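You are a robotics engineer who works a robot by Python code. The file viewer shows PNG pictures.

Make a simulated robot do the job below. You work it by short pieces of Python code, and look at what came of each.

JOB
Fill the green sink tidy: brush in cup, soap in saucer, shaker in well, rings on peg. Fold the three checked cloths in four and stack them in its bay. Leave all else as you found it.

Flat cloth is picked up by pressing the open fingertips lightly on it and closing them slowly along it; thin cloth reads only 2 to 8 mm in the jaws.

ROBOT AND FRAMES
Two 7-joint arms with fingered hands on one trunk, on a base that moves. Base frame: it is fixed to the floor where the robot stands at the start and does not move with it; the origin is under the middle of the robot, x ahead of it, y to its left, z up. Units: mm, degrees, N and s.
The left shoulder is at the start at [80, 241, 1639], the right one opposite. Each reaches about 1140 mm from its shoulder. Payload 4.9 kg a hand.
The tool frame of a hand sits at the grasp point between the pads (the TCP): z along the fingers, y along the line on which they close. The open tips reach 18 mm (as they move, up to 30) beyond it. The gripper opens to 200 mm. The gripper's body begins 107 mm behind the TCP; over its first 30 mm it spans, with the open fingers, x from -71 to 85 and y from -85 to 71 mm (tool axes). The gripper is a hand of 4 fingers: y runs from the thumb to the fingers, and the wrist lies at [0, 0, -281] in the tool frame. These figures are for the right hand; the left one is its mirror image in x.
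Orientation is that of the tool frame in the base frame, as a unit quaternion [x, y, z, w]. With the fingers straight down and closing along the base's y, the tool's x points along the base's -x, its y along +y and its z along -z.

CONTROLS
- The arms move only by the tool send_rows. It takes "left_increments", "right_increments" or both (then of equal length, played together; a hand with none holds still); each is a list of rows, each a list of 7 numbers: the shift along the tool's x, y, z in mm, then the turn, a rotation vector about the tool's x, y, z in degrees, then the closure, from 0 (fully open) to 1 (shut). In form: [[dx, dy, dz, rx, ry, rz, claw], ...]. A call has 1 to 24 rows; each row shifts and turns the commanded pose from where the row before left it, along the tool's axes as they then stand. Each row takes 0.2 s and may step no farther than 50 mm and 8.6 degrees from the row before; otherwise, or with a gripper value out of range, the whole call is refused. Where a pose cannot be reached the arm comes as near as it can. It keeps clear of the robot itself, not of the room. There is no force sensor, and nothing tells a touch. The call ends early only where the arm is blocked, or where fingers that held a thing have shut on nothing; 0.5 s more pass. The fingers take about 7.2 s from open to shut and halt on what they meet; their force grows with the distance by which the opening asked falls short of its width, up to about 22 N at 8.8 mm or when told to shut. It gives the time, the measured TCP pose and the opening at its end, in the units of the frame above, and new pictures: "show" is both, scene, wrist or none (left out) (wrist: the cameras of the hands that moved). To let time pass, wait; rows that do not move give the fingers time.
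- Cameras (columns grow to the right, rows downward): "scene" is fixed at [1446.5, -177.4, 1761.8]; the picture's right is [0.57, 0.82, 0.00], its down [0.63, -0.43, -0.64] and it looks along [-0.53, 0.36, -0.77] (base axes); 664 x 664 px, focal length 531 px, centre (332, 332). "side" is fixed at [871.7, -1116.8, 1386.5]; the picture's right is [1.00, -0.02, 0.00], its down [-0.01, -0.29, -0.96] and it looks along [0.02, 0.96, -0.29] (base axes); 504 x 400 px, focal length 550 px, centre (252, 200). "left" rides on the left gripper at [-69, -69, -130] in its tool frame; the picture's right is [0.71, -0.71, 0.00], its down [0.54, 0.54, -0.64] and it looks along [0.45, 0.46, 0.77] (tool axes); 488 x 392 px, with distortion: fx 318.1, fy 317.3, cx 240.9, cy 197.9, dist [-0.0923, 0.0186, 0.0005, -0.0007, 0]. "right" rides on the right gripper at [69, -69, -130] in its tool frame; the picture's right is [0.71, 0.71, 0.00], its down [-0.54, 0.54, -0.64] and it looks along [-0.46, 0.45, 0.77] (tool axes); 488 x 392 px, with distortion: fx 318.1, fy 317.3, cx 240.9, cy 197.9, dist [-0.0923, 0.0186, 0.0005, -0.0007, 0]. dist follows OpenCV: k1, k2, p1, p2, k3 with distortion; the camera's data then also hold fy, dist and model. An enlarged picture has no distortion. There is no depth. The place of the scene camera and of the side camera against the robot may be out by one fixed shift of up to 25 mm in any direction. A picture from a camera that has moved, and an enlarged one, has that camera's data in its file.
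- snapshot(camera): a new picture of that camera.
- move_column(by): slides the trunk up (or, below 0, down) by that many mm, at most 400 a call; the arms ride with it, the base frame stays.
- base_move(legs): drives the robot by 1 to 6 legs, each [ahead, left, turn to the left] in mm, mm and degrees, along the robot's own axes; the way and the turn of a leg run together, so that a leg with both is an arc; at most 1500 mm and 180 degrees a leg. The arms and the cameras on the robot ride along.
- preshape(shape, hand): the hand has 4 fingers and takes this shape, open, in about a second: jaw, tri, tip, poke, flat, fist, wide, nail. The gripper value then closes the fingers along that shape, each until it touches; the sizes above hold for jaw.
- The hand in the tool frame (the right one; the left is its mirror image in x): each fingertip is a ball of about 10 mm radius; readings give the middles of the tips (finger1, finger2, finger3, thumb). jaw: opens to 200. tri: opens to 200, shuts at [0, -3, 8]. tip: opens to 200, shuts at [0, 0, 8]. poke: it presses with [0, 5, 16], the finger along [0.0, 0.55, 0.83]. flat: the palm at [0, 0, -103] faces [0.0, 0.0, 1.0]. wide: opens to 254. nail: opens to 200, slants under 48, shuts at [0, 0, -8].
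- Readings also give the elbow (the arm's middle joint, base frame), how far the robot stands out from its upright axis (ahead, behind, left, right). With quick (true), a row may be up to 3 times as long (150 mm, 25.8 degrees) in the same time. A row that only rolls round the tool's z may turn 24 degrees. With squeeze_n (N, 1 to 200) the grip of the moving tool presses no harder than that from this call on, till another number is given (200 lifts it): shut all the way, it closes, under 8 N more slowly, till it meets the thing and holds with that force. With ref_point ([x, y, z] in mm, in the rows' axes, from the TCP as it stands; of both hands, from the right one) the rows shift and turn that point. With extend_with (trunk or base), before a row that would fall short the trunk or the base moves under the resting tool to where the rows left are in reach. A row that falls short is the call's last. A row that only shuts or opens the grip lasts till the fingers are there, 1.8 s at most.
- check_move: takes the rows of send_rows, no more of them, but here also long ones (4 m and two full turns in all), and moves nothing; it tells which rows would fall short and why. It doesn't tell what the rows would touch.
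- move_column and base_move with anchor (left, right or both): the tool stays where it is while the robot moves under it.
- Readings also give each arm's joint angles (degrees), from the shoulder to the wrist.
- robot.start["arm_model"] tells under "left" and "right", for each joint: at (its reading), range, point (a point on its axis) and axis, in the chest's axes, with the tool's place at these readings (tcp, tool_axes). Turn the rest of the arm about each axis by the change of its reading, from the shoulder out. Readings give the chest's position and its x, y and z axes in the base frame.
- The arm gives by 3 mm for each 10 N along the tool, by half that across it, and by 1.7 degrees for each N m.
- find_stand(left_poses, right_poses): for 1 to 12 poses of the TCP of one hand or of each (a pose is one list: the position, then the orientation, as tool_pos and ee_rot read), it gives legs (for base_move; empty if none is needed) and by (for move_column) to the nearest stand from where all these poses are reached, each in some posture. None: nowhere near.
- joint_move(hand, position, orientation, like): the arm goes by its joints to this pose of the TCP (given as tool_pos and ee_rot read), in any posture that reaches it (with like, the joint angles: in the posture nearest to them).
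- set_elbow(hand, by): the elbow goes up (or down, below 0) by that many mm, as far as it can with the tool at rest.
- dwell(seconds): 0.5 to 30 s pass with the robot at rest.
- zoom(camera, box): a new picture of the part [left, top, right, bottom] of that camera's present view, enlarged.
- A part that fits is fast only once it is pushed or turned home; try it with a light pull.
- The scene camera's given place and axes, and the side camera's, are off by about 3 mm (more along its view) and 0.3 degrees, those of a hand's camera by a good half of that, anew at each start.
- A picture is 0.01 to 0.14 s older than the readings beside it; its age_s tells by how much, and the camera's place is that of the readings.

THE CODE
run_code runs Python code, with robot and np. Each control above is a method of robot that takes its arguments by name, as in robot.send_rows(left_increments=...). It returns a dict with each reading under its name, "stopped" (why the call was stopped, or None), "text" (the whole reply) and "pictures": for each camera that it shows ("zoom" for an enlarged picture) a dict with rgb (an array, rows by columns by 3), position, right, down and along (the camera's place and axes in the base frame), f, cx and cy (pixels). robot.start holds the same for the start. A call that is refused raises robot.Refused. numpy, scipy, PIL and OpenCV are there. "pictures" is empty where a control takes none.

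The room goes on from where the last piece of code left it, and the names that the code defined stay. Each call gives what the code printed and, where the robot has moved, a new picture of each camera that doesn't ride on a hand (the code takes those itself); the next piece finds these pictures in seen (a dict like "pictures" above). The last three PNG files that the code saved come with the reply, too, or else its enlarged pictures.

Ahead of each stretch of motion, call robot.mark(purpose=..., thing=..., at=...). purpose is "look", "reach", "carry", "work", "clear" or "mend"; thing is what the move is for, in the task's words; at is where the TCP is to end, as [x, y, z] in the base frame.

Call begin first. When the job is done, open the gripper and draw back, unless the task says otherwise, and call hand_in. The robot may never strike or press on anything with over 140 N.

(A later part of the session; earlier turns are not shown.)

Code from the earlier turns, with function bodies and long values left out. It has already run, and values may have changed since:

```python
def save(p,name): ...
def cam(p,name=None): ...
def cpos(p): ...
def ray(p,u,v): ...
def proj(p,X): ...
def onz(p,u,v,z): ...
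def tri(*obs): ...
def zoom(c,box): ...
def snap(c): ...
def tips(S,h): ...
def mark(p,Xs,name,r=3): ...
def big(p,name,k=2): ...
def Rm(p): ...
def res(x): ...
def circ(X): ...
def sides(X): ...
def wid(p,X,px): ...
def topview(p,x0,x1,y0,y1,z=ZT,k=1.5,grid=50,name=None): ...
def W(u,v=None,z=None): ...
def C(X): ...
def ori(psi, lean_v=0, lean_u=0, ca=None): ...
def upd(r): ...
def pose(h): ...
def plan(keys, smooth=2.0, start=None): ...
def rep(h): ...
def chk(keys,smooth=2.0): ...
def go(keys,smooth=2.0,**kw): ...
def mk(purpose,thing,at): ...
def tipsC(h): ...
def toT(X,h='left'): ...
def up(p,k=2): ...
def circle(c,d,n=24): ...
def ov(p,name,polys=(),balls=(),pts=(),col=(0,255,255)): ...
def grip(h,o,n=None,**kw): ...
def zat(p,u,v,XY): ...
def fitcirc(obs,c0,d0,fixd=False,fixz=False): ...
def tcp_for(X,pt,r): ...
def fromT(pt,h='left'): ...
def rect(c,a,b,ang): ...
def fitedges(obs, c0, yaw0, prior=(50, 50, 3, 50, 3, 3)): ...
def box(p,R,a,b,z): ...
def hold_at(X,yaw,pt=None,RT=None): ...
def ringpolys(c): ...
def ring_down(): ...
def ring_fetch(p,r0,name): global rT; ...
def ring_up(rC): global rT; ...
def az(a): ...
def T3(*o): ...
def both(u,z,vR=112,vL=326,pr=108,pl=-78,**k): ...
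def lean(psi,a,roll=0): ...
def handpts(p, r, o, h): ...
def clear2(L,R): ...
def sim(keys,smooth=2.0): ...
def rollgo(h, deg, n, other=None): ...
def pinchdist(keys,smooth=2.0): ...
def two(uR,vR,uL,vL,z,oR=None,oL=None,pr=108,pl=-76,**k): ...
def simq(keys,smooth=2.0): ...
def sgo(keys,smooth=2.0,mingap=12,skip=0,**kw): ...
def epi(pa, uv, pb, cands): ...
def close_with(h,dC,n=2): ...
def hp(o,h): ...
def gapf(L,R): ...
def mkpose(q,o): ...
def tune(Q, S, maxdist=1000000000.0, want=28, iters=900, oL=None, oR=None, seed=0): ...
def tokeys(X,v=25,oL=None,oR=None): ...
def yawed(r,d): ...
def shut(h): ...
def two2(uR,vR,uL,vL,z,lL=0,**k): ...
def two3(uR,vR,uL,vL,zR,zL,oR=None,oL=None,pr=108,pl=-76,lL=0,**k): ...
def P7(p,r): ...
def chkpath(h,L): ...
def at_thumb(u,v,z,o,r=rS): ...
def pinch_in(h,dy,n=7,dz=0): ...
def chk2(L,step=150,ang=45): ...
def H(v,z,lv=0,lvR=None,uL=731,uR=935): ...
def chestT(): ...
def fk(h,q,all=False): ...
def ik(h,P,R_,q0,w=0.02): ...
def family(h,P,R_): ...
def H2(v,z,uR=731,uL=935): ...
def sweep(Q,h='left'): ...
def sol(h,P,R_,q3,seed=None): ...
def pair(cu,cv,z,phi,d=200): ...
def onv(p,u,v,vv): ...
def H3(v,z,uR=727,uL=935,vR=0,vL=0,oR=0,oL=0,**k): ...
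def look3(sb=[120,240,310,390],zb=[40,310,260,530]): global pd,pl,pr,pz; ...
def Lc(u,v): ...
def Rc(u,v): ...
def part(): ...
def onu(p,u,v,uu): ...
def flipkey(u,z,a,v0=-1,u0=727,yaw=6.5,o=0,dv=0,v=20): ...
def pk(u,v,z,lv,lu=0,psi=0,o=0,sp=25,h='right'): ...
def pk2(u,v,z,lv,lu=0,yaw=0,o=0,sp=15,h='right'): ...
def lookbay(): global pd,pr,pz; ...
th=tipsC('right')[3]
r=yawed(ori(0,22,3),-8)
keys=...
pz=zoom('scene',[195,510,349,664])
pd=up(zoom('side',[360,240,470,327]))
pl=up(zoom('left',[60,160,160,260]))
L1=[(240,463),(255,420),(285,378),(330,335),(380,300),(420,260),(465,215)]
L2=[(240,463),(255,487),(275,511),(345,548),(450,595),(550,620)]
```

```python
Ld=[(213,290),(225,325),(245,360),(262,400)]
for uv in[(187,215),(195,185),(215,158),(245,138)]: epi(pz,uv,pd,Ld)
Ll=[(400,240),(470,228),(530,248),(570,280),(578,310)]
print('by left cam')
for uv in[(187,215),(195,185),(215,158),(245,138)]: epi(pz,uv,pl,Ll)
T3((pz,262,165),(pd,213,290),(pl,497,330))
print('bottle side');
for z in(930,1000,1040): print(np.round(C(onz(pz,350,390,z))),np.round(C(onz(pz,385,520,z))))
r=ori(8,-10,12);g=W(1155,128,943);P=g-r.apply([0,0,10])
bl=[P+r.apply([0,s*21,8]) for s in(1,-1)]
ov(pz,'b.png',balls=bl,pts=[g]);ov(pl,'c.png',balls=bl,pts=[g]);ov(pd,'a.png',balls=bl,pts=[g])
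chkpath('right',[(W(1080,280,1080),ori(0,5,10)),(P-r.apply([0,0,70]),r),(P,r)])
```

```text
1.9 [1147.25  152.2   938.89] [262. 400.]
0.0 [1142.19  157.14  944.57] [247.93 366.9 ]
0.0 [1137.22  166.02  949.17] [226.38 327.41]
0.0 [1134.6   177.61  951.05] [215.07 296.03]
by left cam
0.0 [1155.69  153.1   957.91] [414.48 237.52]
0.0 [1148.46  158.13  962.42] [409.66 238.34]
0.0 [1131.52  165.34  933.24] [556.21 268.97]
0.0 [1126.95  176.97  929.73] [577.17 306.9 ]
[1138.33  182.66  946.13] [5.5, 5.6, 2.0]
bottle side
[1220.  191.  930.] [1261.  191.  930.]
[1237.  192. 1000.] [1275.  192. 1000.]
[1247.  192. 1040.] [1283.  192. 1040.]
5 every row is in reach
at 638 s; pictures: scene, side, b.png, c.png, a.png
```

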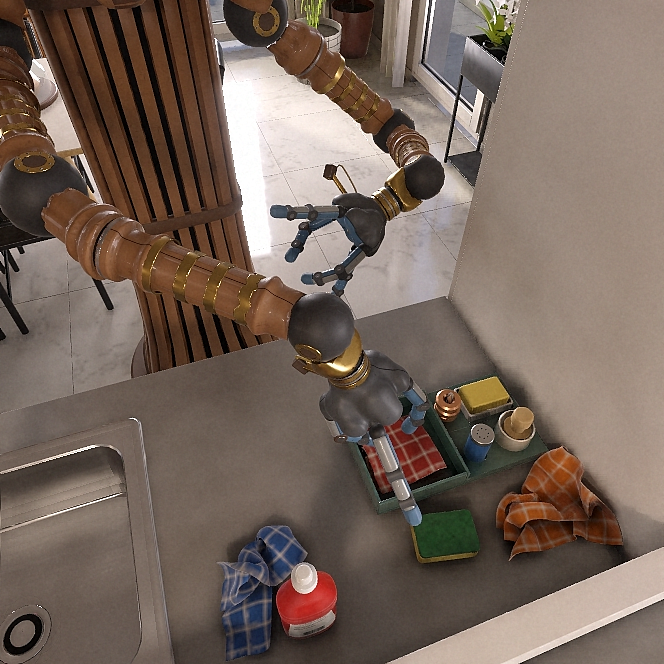

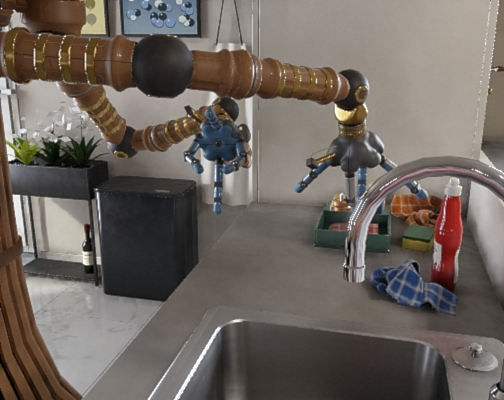

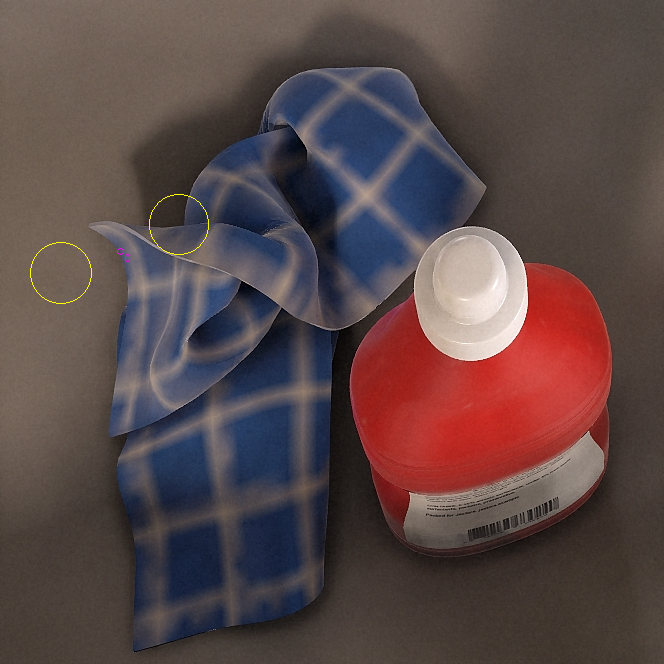

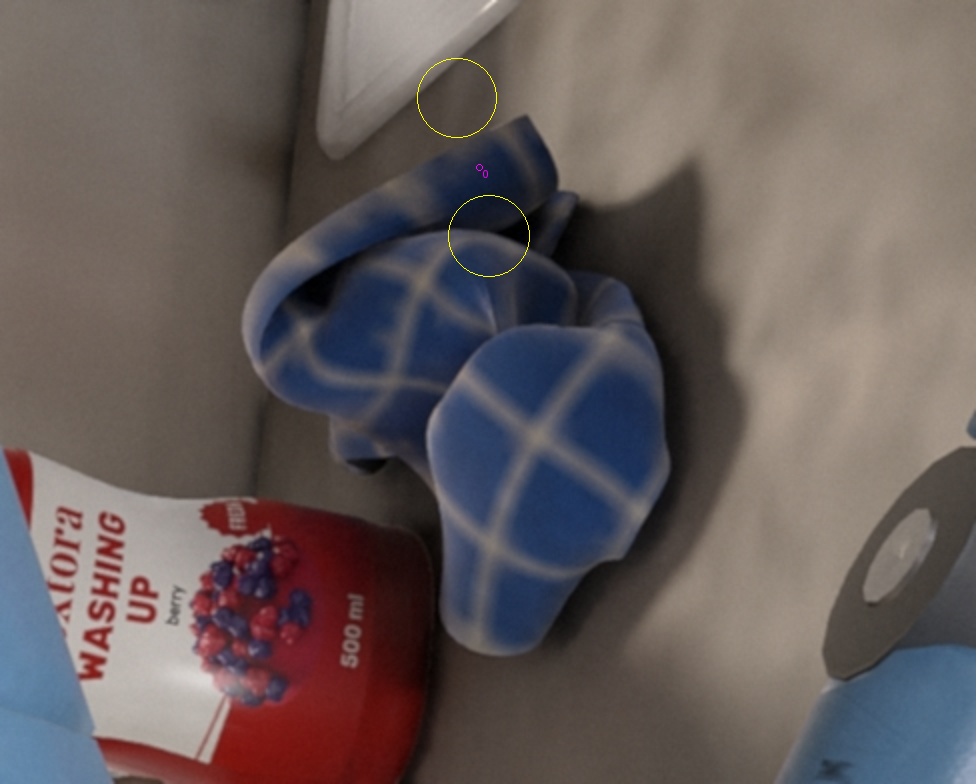

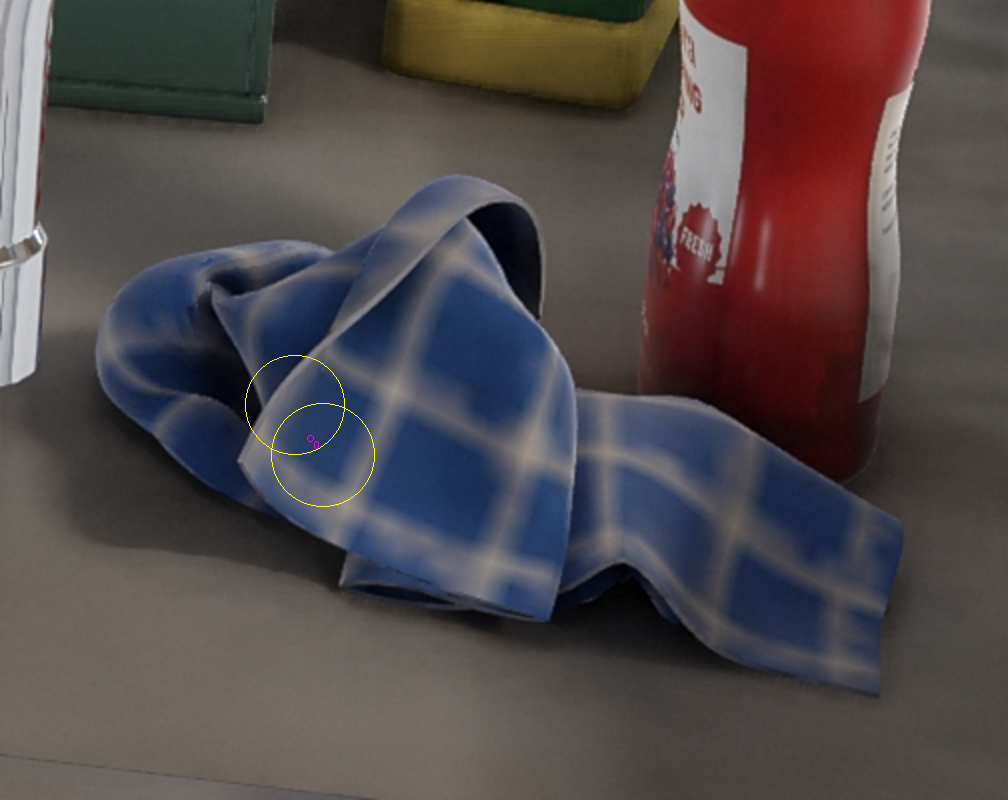

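```python
r=ori(6,2,14)
def at_finger(u,v,z,o,r): return (W(u,v,z)-r.apply([0,(o/2+9.5),8.5]),r,o)
keys=[{'right':(W(1040,330,1055),ori(-4,16,8),32)},{'right':(W(1040,160,1030),ori(2,6,10),28)},
      {'right':at_finger(1100,134,962,26,r)},{'right':at_finger(1128,136,947,26,r),'v':18},{'right':at_finger(1155,140,943,26,r),'v':12}]
chk(keys)
mk('reach','blue cloth corner',keys[-1]['right'][0]);sgo(keys)
pr=up(zoom('right',[100,20,400,260]));save(pr,'a.png');pd=up(zoom('side',[360,240,470,327]));save(pd,'b.png')
pl=up(zoom('left',[60,160,160,260]));save(pl,'c.png');print(tipsC('right'))
```

```text
rows 15
every row is in reach
right fingertips at the last pose, as now bent (base frame): [[1004.0, -163.0, 927.0], [1153.0, -158.0, 943.0], [1283.0, -208.0, 1001.0], [1144.0, -212.0, 943.0]]
gap [123, 120, 128, 147, 174, 208, 246, 287, 318, 334, 346, 356, 364, 371, 373] lowest [946. 906.]
rows 15 t 641.6
right tcp [1155.31  116.9   949.9 ] zaxis [14.2  2.2] psi 6.2 w 26.1 elbow [ 745.93 -102.43 1341.  ] q [14.9, 87.3, -110.3, 51.9, 92.5, -59.9, -55.0]
[[1014.45  102.13  925.32]
 [1154.69  139.96  942.07]
 [1292.74  131.63  998.29]
 [1158.96   94.15  941.79]]
at 642 s; pictures: scene, side, a.png, b.png, c.png
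```

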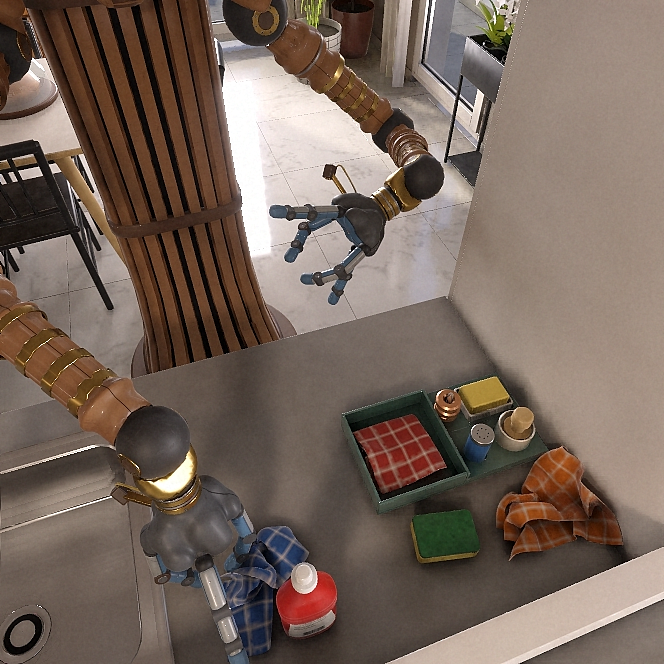

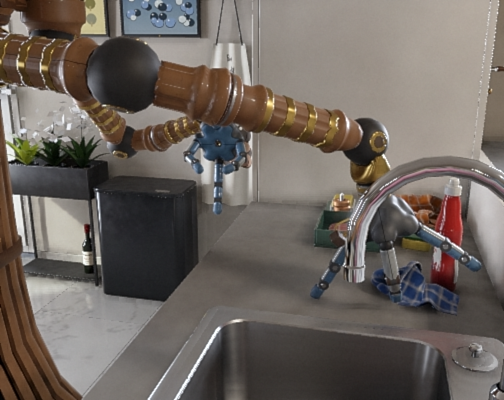

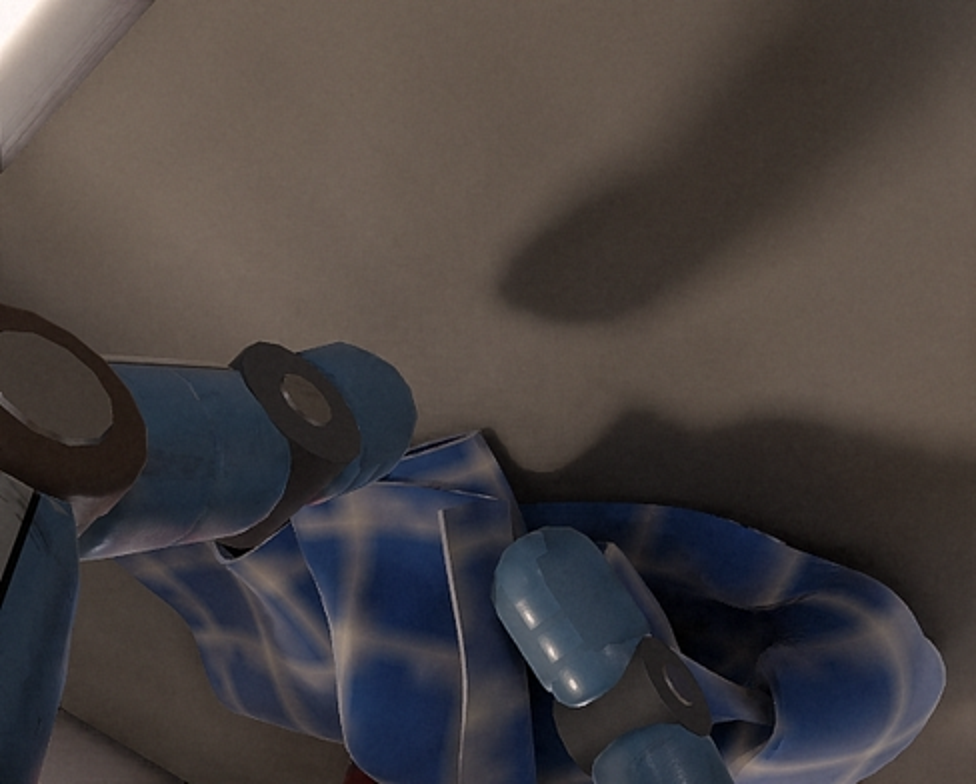

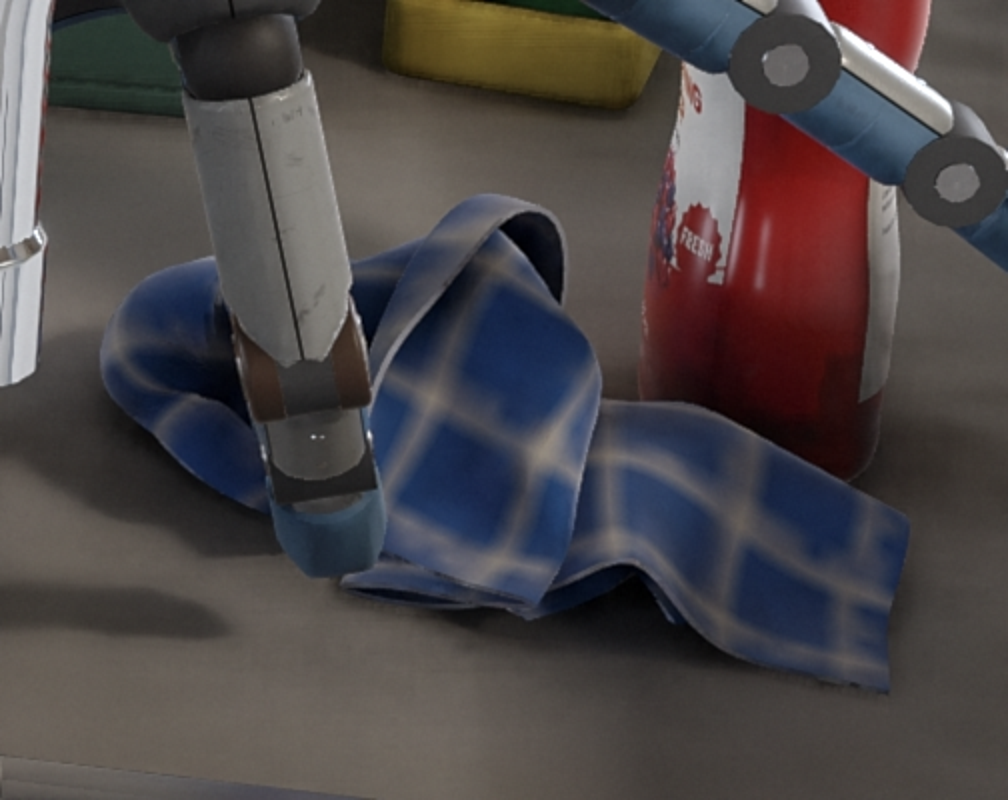

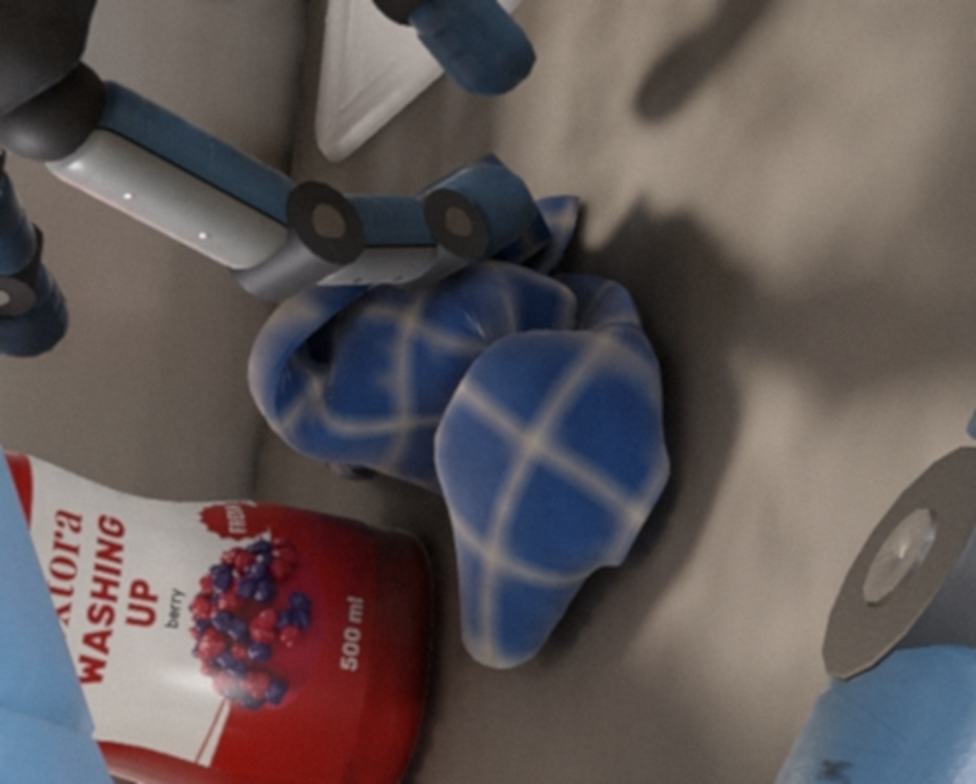

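```python
p,r=pose('right')
K=T3((pr,441,510),(pl,493,155));print('tool',np.round(r.inv().apply(W(K)-p),1))
Le=[(372,385),(385,350),(410,320),(450,280),(495,235)]
for uv in[(452,580),(462,650),(463,720)]: 
    X=epi(pr,uv,pd,Le)
save(up(zoom('right',[200,130,300,230])),'a.png')
save(zoom('scene',[200,540,280,620]),'b.png')
```

```text
[1162.69  118.39  937.49] [1.9, 1.9]
tool [-4.2  0.6 13.9]
3.4 [1164.24  125.07  954.64] [372. 385.]
0.0 [1167.59  134.58  958.17] [379.62 364.48]
0.1 [1173.77  144.23  965.25] [412.76 317.24]
at 642 s; pictures: a.png, b.png
```

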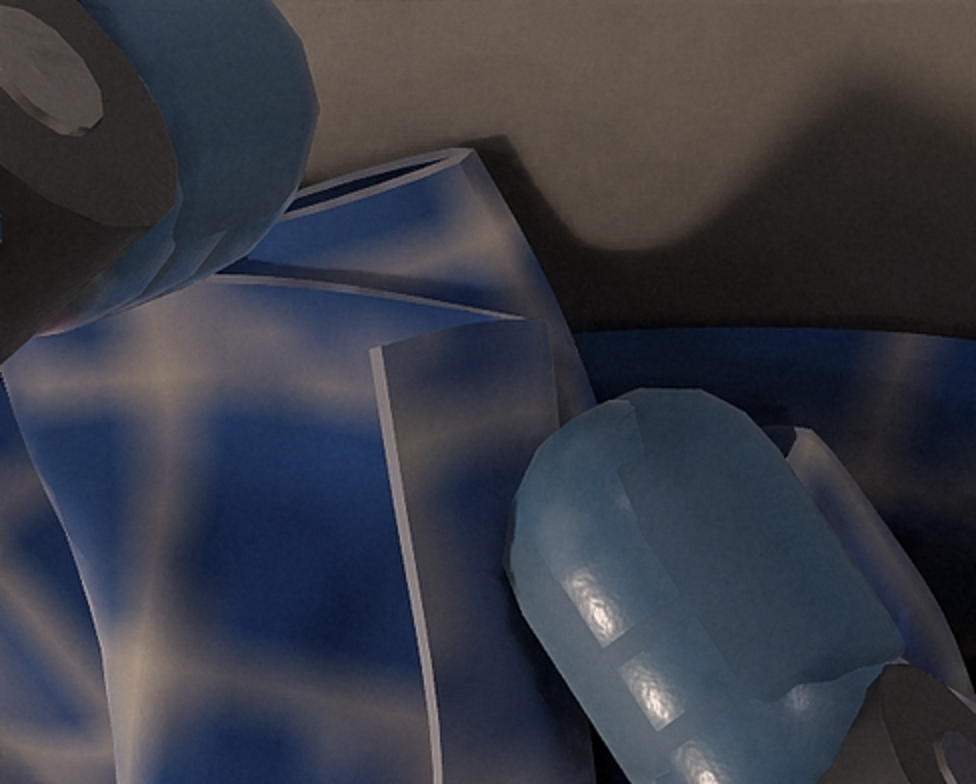

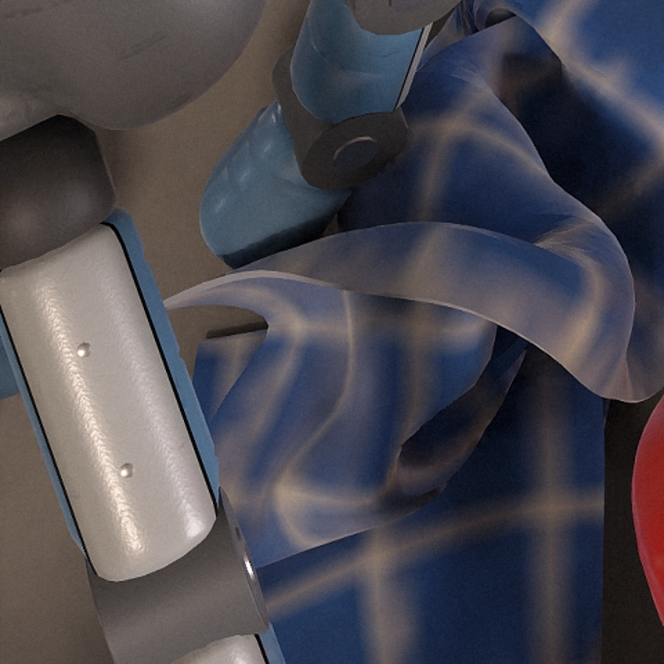

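```python
r=ori(6,2,13)
keys=[{'right':at_finger(1150,148,943,28,r),'v':6},{'right':at_finger(1156,154,942,30,r),'v':6},{'right':at_finger(1167,154,941,30,r),'v':6}]
chk(keys)
mk('mend','blue cloth corner',keys[-1]['right'][0]);sgo(keys,smooth=1.0)
pr=up(zoom('right',[170,100,330,230]));save(pr,'a.png');pz=zoom('scene',[200,540,280,620]);save(pz,'b.png')
pl=up(zoom('left',[60,160,160,260]));save(pl,'c.png');print(tipsC('right'))
```

```text
rows 7
every row is in reach
right fingertips at the last pose, as now bent (base frame): [[1021.0, -154.0, 928.0], [1167.0, -154.0, 942.0], [1299.0, -199.0, 996.0], [1160.0, -200.0, 942.0]]
gap [371, 369, 370, 373, 378, 380] lowest [946. 905.]
rows 6 t 643.1
right tcp [1168.35  129.3   949.6 ] zaxis [13.3  2.2] psi 6.1 w 29.2 elbow [ 748.53  -69.64 1329.  ] q [10.8, 85.6, -108.3, 43.6, 94.0, -62.2, -59.6]
[[1027.08  114.75  927.35]
 [1167.5   153.56  941.83]
 [1306.59  143.78  995.71]
 [1172.77  104.55  940.93]]
at 643 s; pictures: scene, side, a.png, b.png, c.png
```

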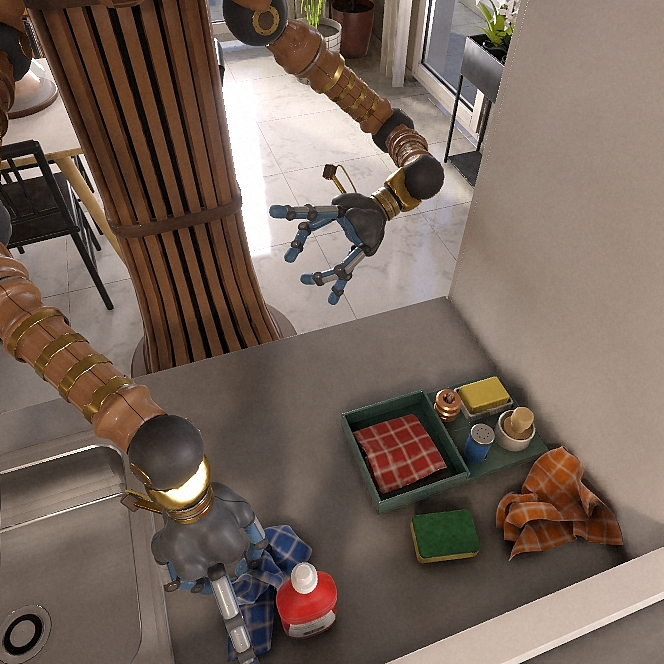

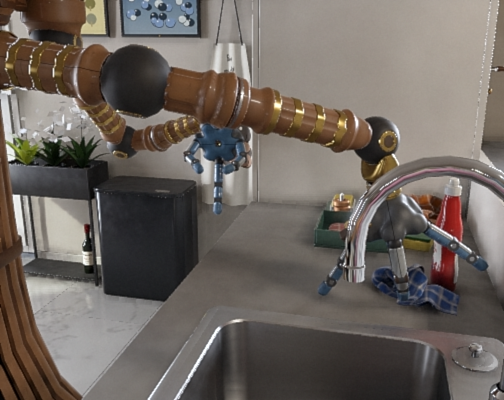

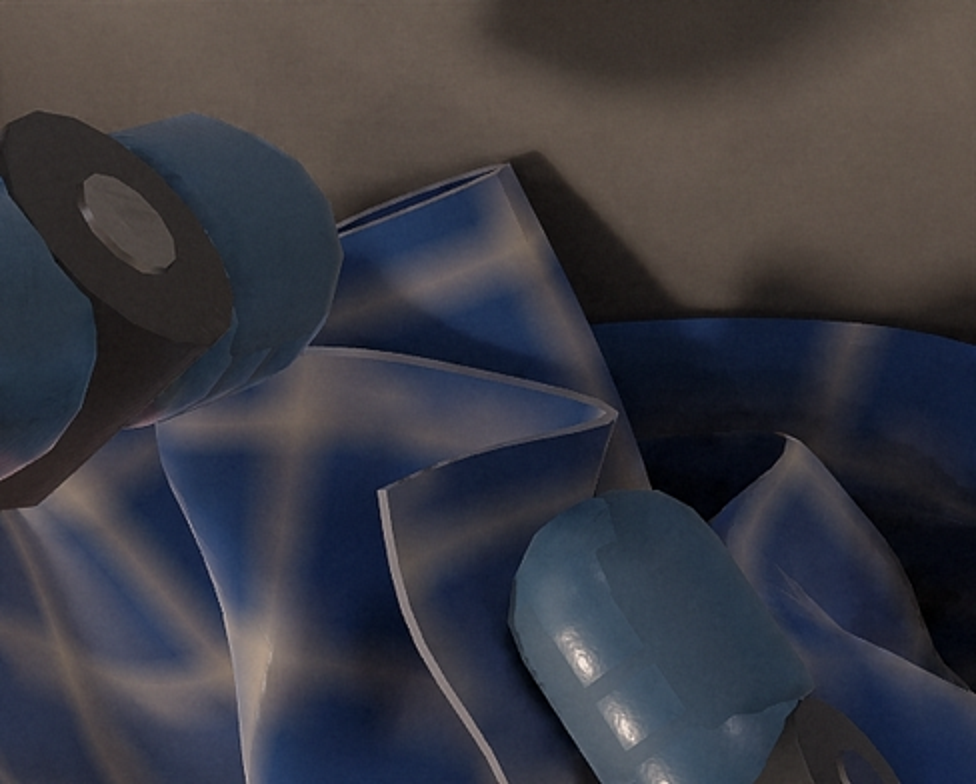

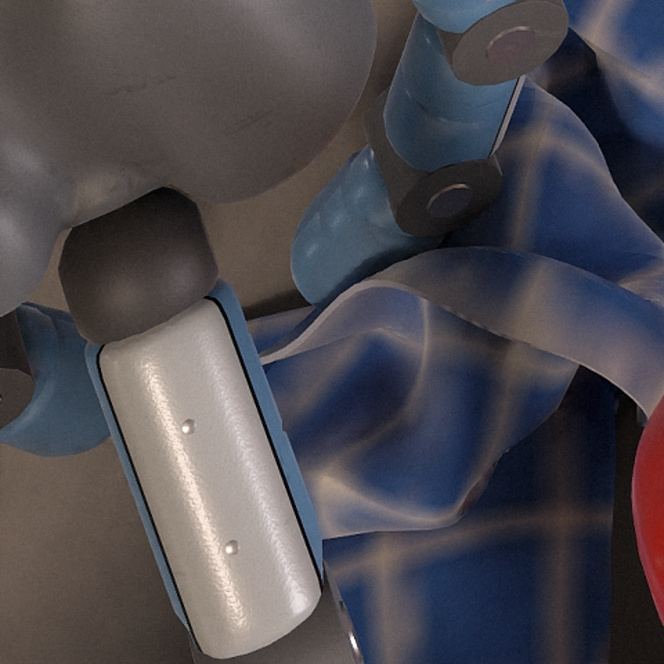

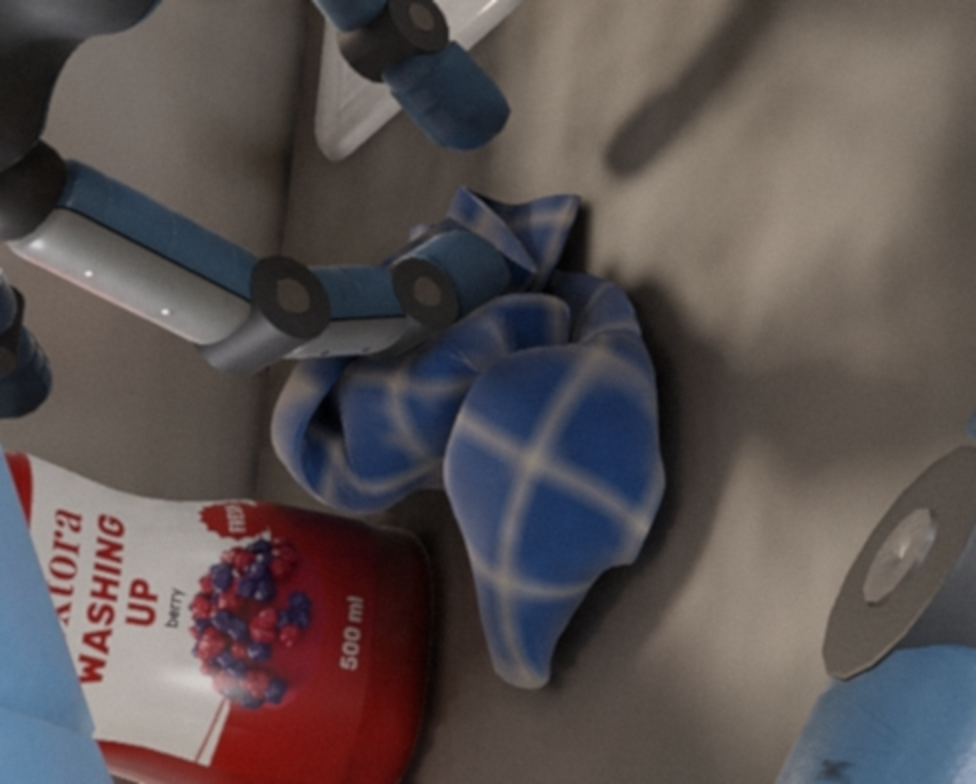

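```python
p,r=pose('right')
for a,b in[((380,490),(463,187)),((615,412),(533,272))]:
    K=T3((pr,*a),(pl,*b));print('tool',np.round(r.inv().apply(W(K)-p),1))
Le=[(262,360),(295,335),(330,305),(365,283),(400,287),(460,310)]
for uv in[(392,570),(415,650),(460,715),(500,780)]: 
    X=epi(pr,uv,pz,Le)
r2=ori(21,2,12);P,_,_=at_finger(1168,152,942,30,r2)
print(C(P),[np.round(C(P+r2.apply(x))) for x in([0,-24.5,8],[-146,0,-13],[146,0,-13],[-100,0,-57],[0,0,11])])
chkpath('right',[(P,r2)])
```

```text
[1172.2   126.8   943.26] [4.9, 4.9]
tool [-2. -3.  7.]
[1165.43  147.84  922.78] [1.6, 1.6]
tool [ 7.2 18.4 26.1]
0.0 [1180.63  136.78  947.51] [266.55 356.55]
0.0 [1180.85  141.81  953.34] [290.45 338.45]
0.1 [1179.7   147.88  957.15] [320.34 313.28]
0.0 [1179.12  154.01  960.78] [351.72 291.34]
[1174.9   128.81  951.34] [array([1185.,  106.,  945.]), array([1305.,  180.,  994.]), array([1039.,   77.,  934.]), array([1254.,  162., 1028.]), array([1177.,  129.,  941.])]
1 every row is in reach
at 643 s; pictures: scene, side
```

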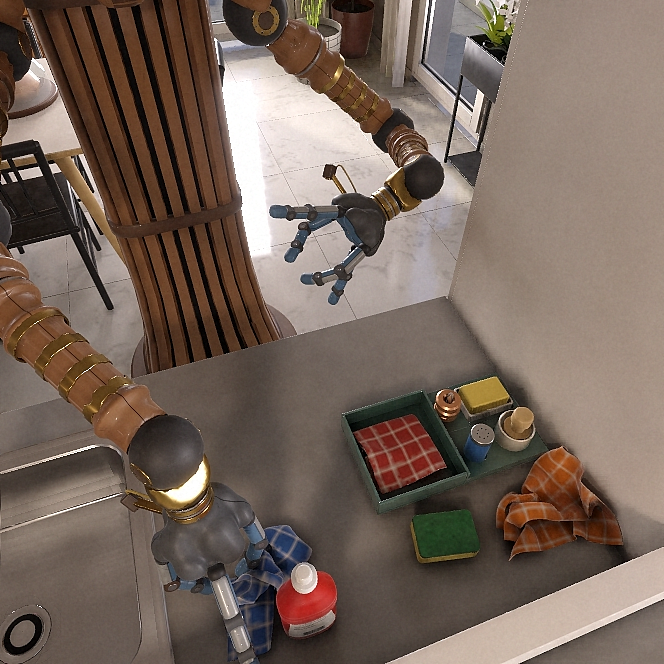

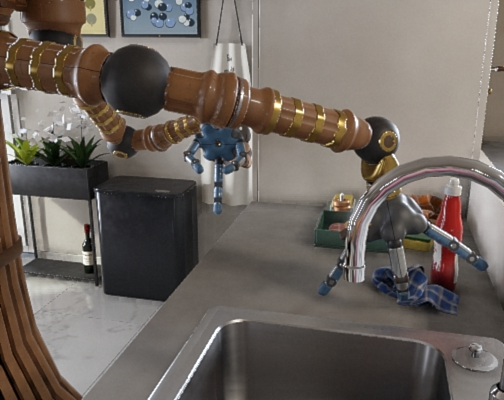

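```python
r2=ori(18,2,12)
keys=[{'right':at_finger(1169,153,940,26,r2),'v':6,'w':5}]
mk('reach','blue cloth corner',keys[-1]['right'][0]);sgo(keys,smooth=1.0)
pinch_in('right',7,5,0)
pr=up(zoom('right',[170,100,330,230]));save(pr,'a.png');pz=zoom('scene',[200,540,280,620]);save(pz,'b.png')
pl=up(zoom('left',[60,160,160,260]));save(pl,'c.png');print(tipsC('right'))
```

```text
gap [382, 385, 387, 389] lowest [946. 906.]
rows 4 t 644.6
right tcp [1173.53  131.2   949.2 ] zaxis [11.6  1.6] psi 17.6 w 26.1 elbow [ 748.37  -45.87 1320.  ] q [7.8, 84.3, -106.3, 36.9, 94.7, -64.8, -75.4]
pinch None 646.5 0.0 [[137.0, 0.0, -5.5], [-0.5, 7.5, 12.0], [-132.7, -0.2, -1.4], [-0.4, -6.8, 11.2]]
right tcp [1171.45  138.2   948.9 ] zaxis [11.6  1.6] psi 17.6 w 0.0 elbow [ 748.82  -43.68 1320.  ] q [7.5, 84.3, -106.2, 37.4, 94.3, -64.8, -74.6]
[[1042.66   96.63  926.85]
 [1172.07  145.84  936.99]
 [1294.89  178.09  976.85]
 [1176.13  132.16  938.25]]
at 646 s; pictures: scene, side, a.png, b.png, c.png
```

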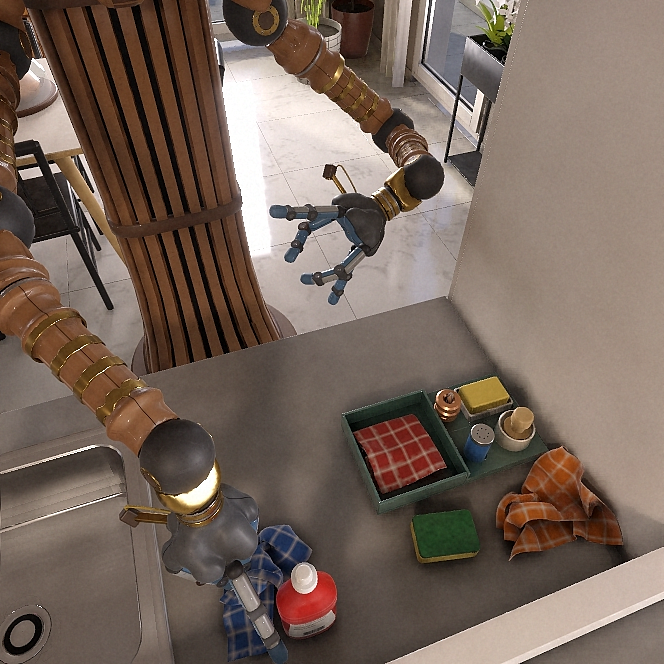

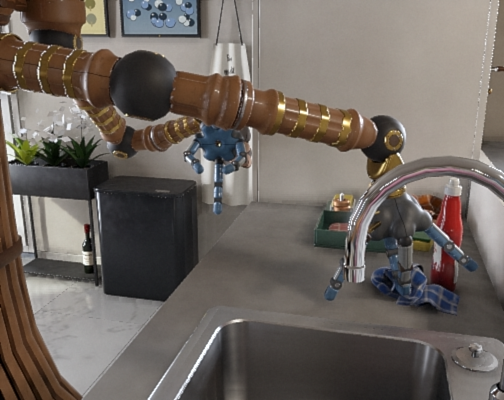

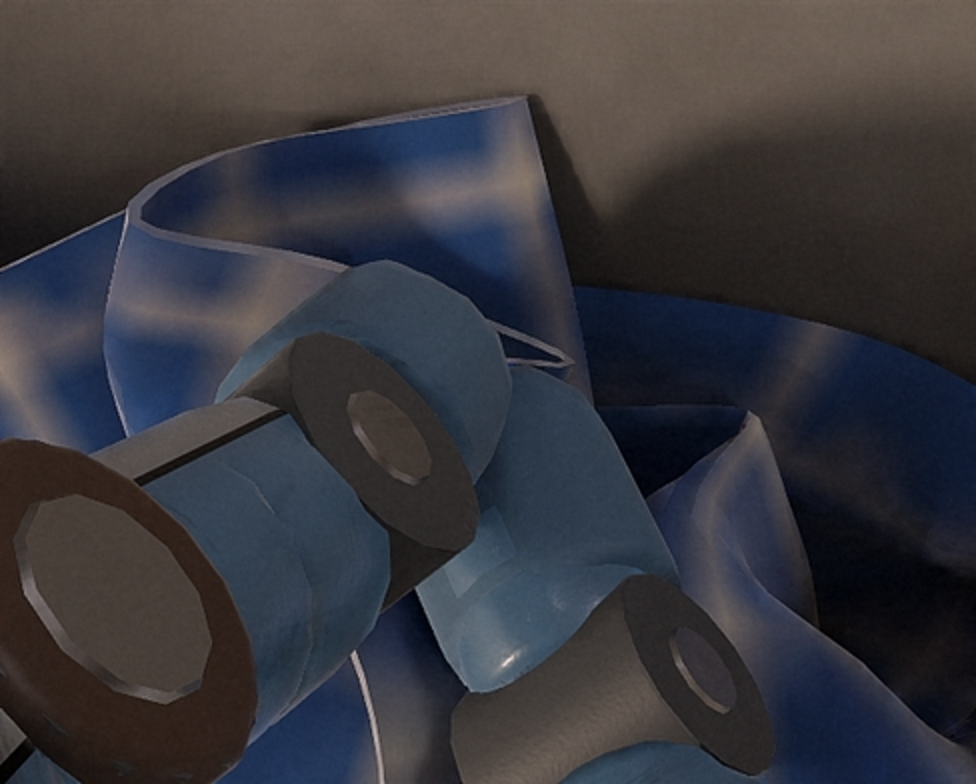

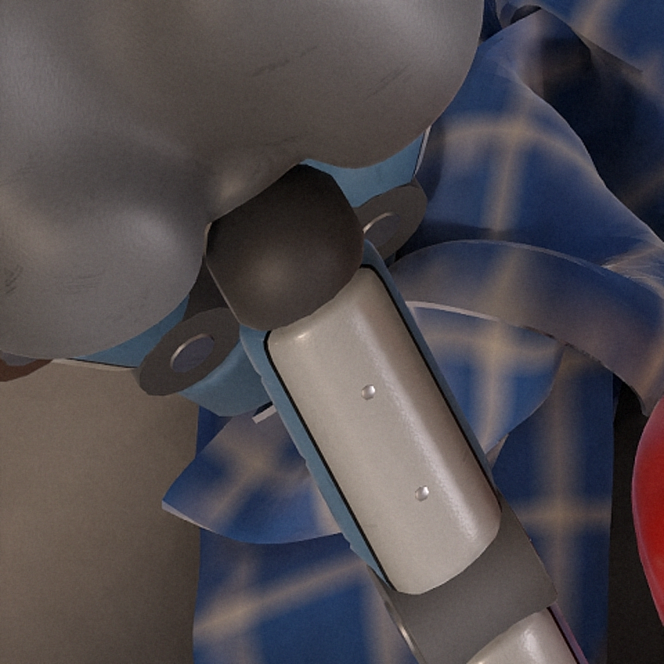

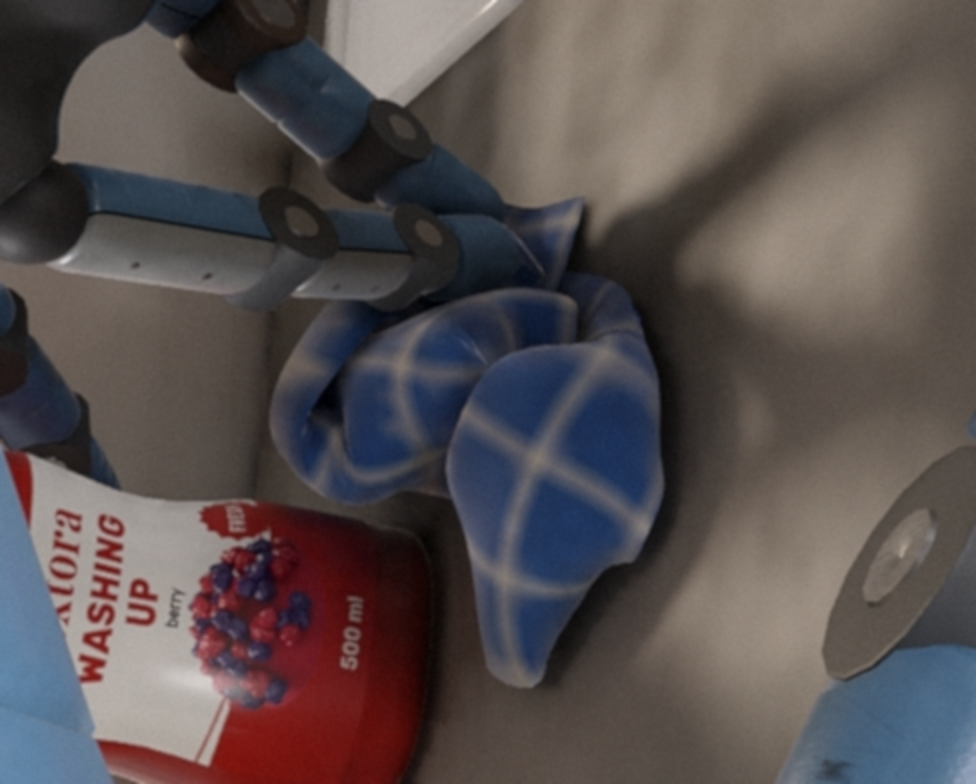

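```python
p,r=pose('right')
keys=[{'right':(p+W(-6,-6,28),ori(10,2,12),0),'v':10}]
mk('carry','blue cloth',keys[-1]['right'][0]);sgo(keys,smooth=1.0)
pr=up(zoom('right',[140,70,360,250]));save(pr,'a.png');pz=zoom('scene',[200,530,300,630]);save(pz,'b.png')
pd=up(zoom('side',[360,240,470,327]));save(pd,'c.png');pl=up(zoom('left',[60,160,160,260]));print(tipsC('right'))
```

```text
gap [383, 382, 382, 381] lowest [946. 913.]
rows 4 t 647.8
right tcp [1165.58  132.28  977.2 ] zaxis [11.7  2.1] psi 10.1 w 0.0 elbow [ 749.5   -69.38 1345.  ] q [10.7, 87.8, -108.1, 44.0, 96.2, -64.9, -64.1]
[[1052.07  111.68  947.07]
 [1167.2   140.2   965.57]
 [1283.1   153.4   998.37]
 [1169.43  126.07  966.32]]
at 648 s; pictures: scene, side, a.png, b.png, c.png
```

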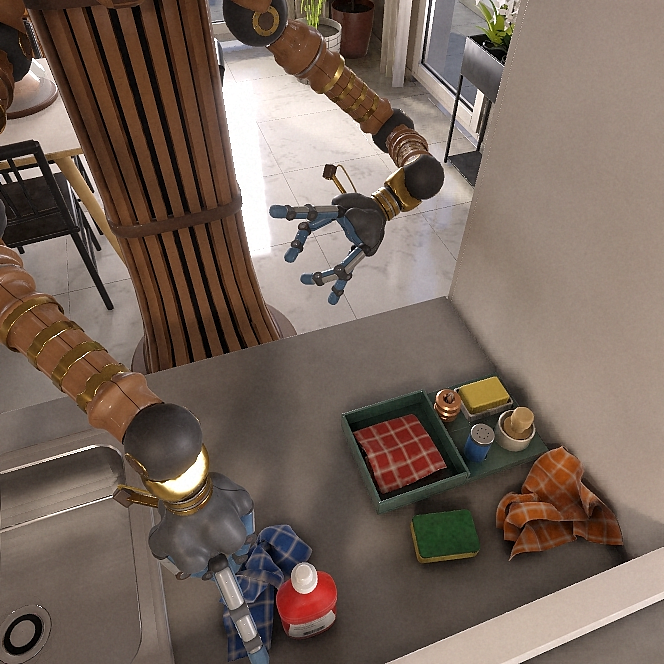

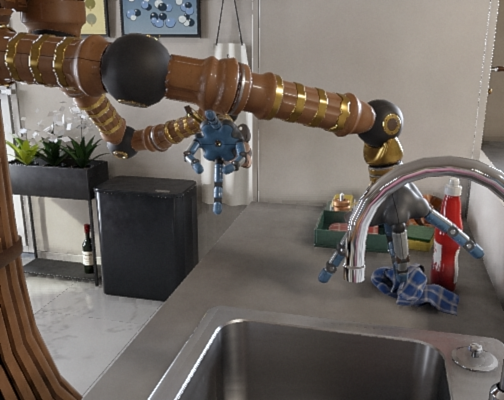

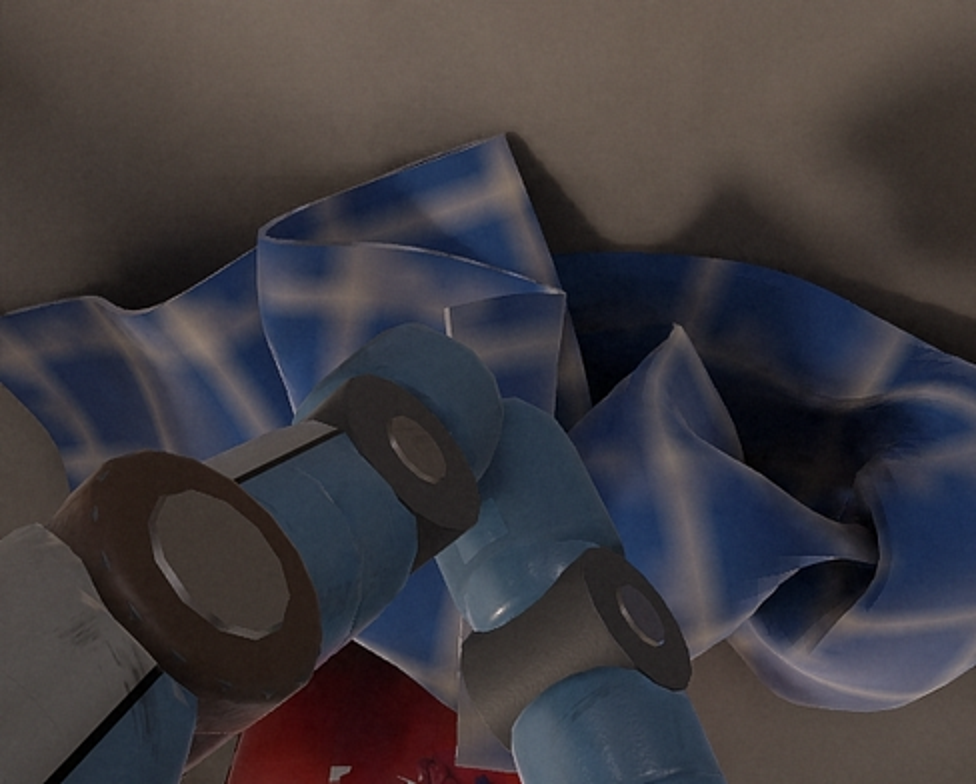

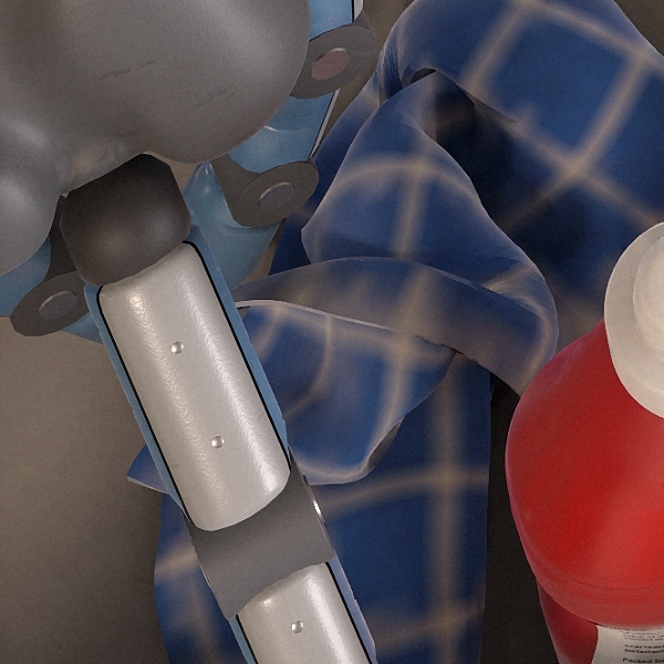

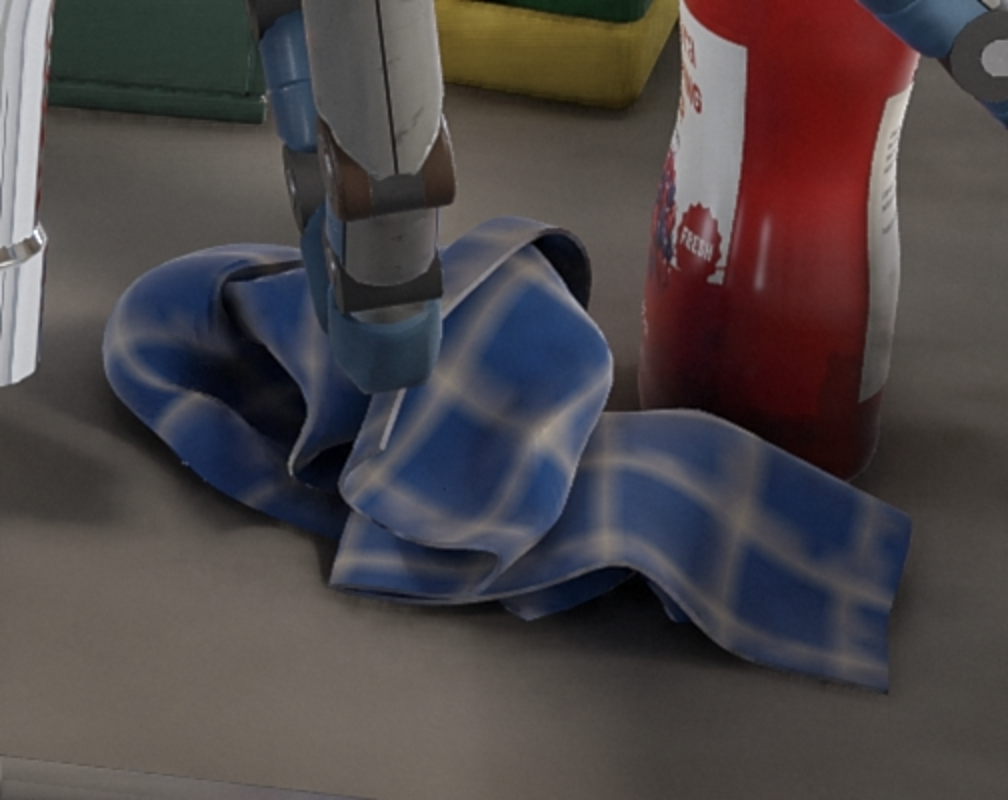

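```python
r=ori(5,1,14)
keys=[{'right':(W(1172,138,995),r,50),'n':8},{'right':(W(1181,141,985),r,52),'v':10},{'right':(W(1182,141,951),r,52),'v':12}]
chk(keys)
mk('mend','blue cloth',keys[-1]['right'][0]);sgo(keys,smooth=1.0)
pr=up(zoom('right',[100,20,400,260]));save(pr,'a.png');pz=zoom('scene',[200,530,300,630]);save(pz,'b.png')
pl=up(zoom('left',[60,160,160,260]));save(pl,'c.png');print(tipsC('right'))
```

```text
rows 16
every row is in reach
right fingertips at the last pose, as now bent (base frame): [[1040.0, -145.0, 925.0], [1182.0, -161.0, 942.0], [1310.0, -192.0, 995.0], [1179.0, -178.0, 943.0]]
gap [382, 382, 381, 380, 379, 378, 377, 376, 375, 375, 378, 380, 380, 380, 380] lowest [946. 917.]
rows 15 t 651.8
right tcp [1182.24  141.2   950.6 ] zaxis [14.2  0.9] psi 5.4 w 51.9 elbow [ 749.2   -37.37 1325.  ] q [6.6, 85.3, -109.3, 37.2, 95.1, -62.2, -60.9]
[[1038.41  127.75  927.11]
 [1181.59  177.54  942.37]
 [1318.88  155.15  997.25]
 [1187.25  105.95  942.93]]
at 652 s; pictures: scene, side, a.png, b.png, c.png
```

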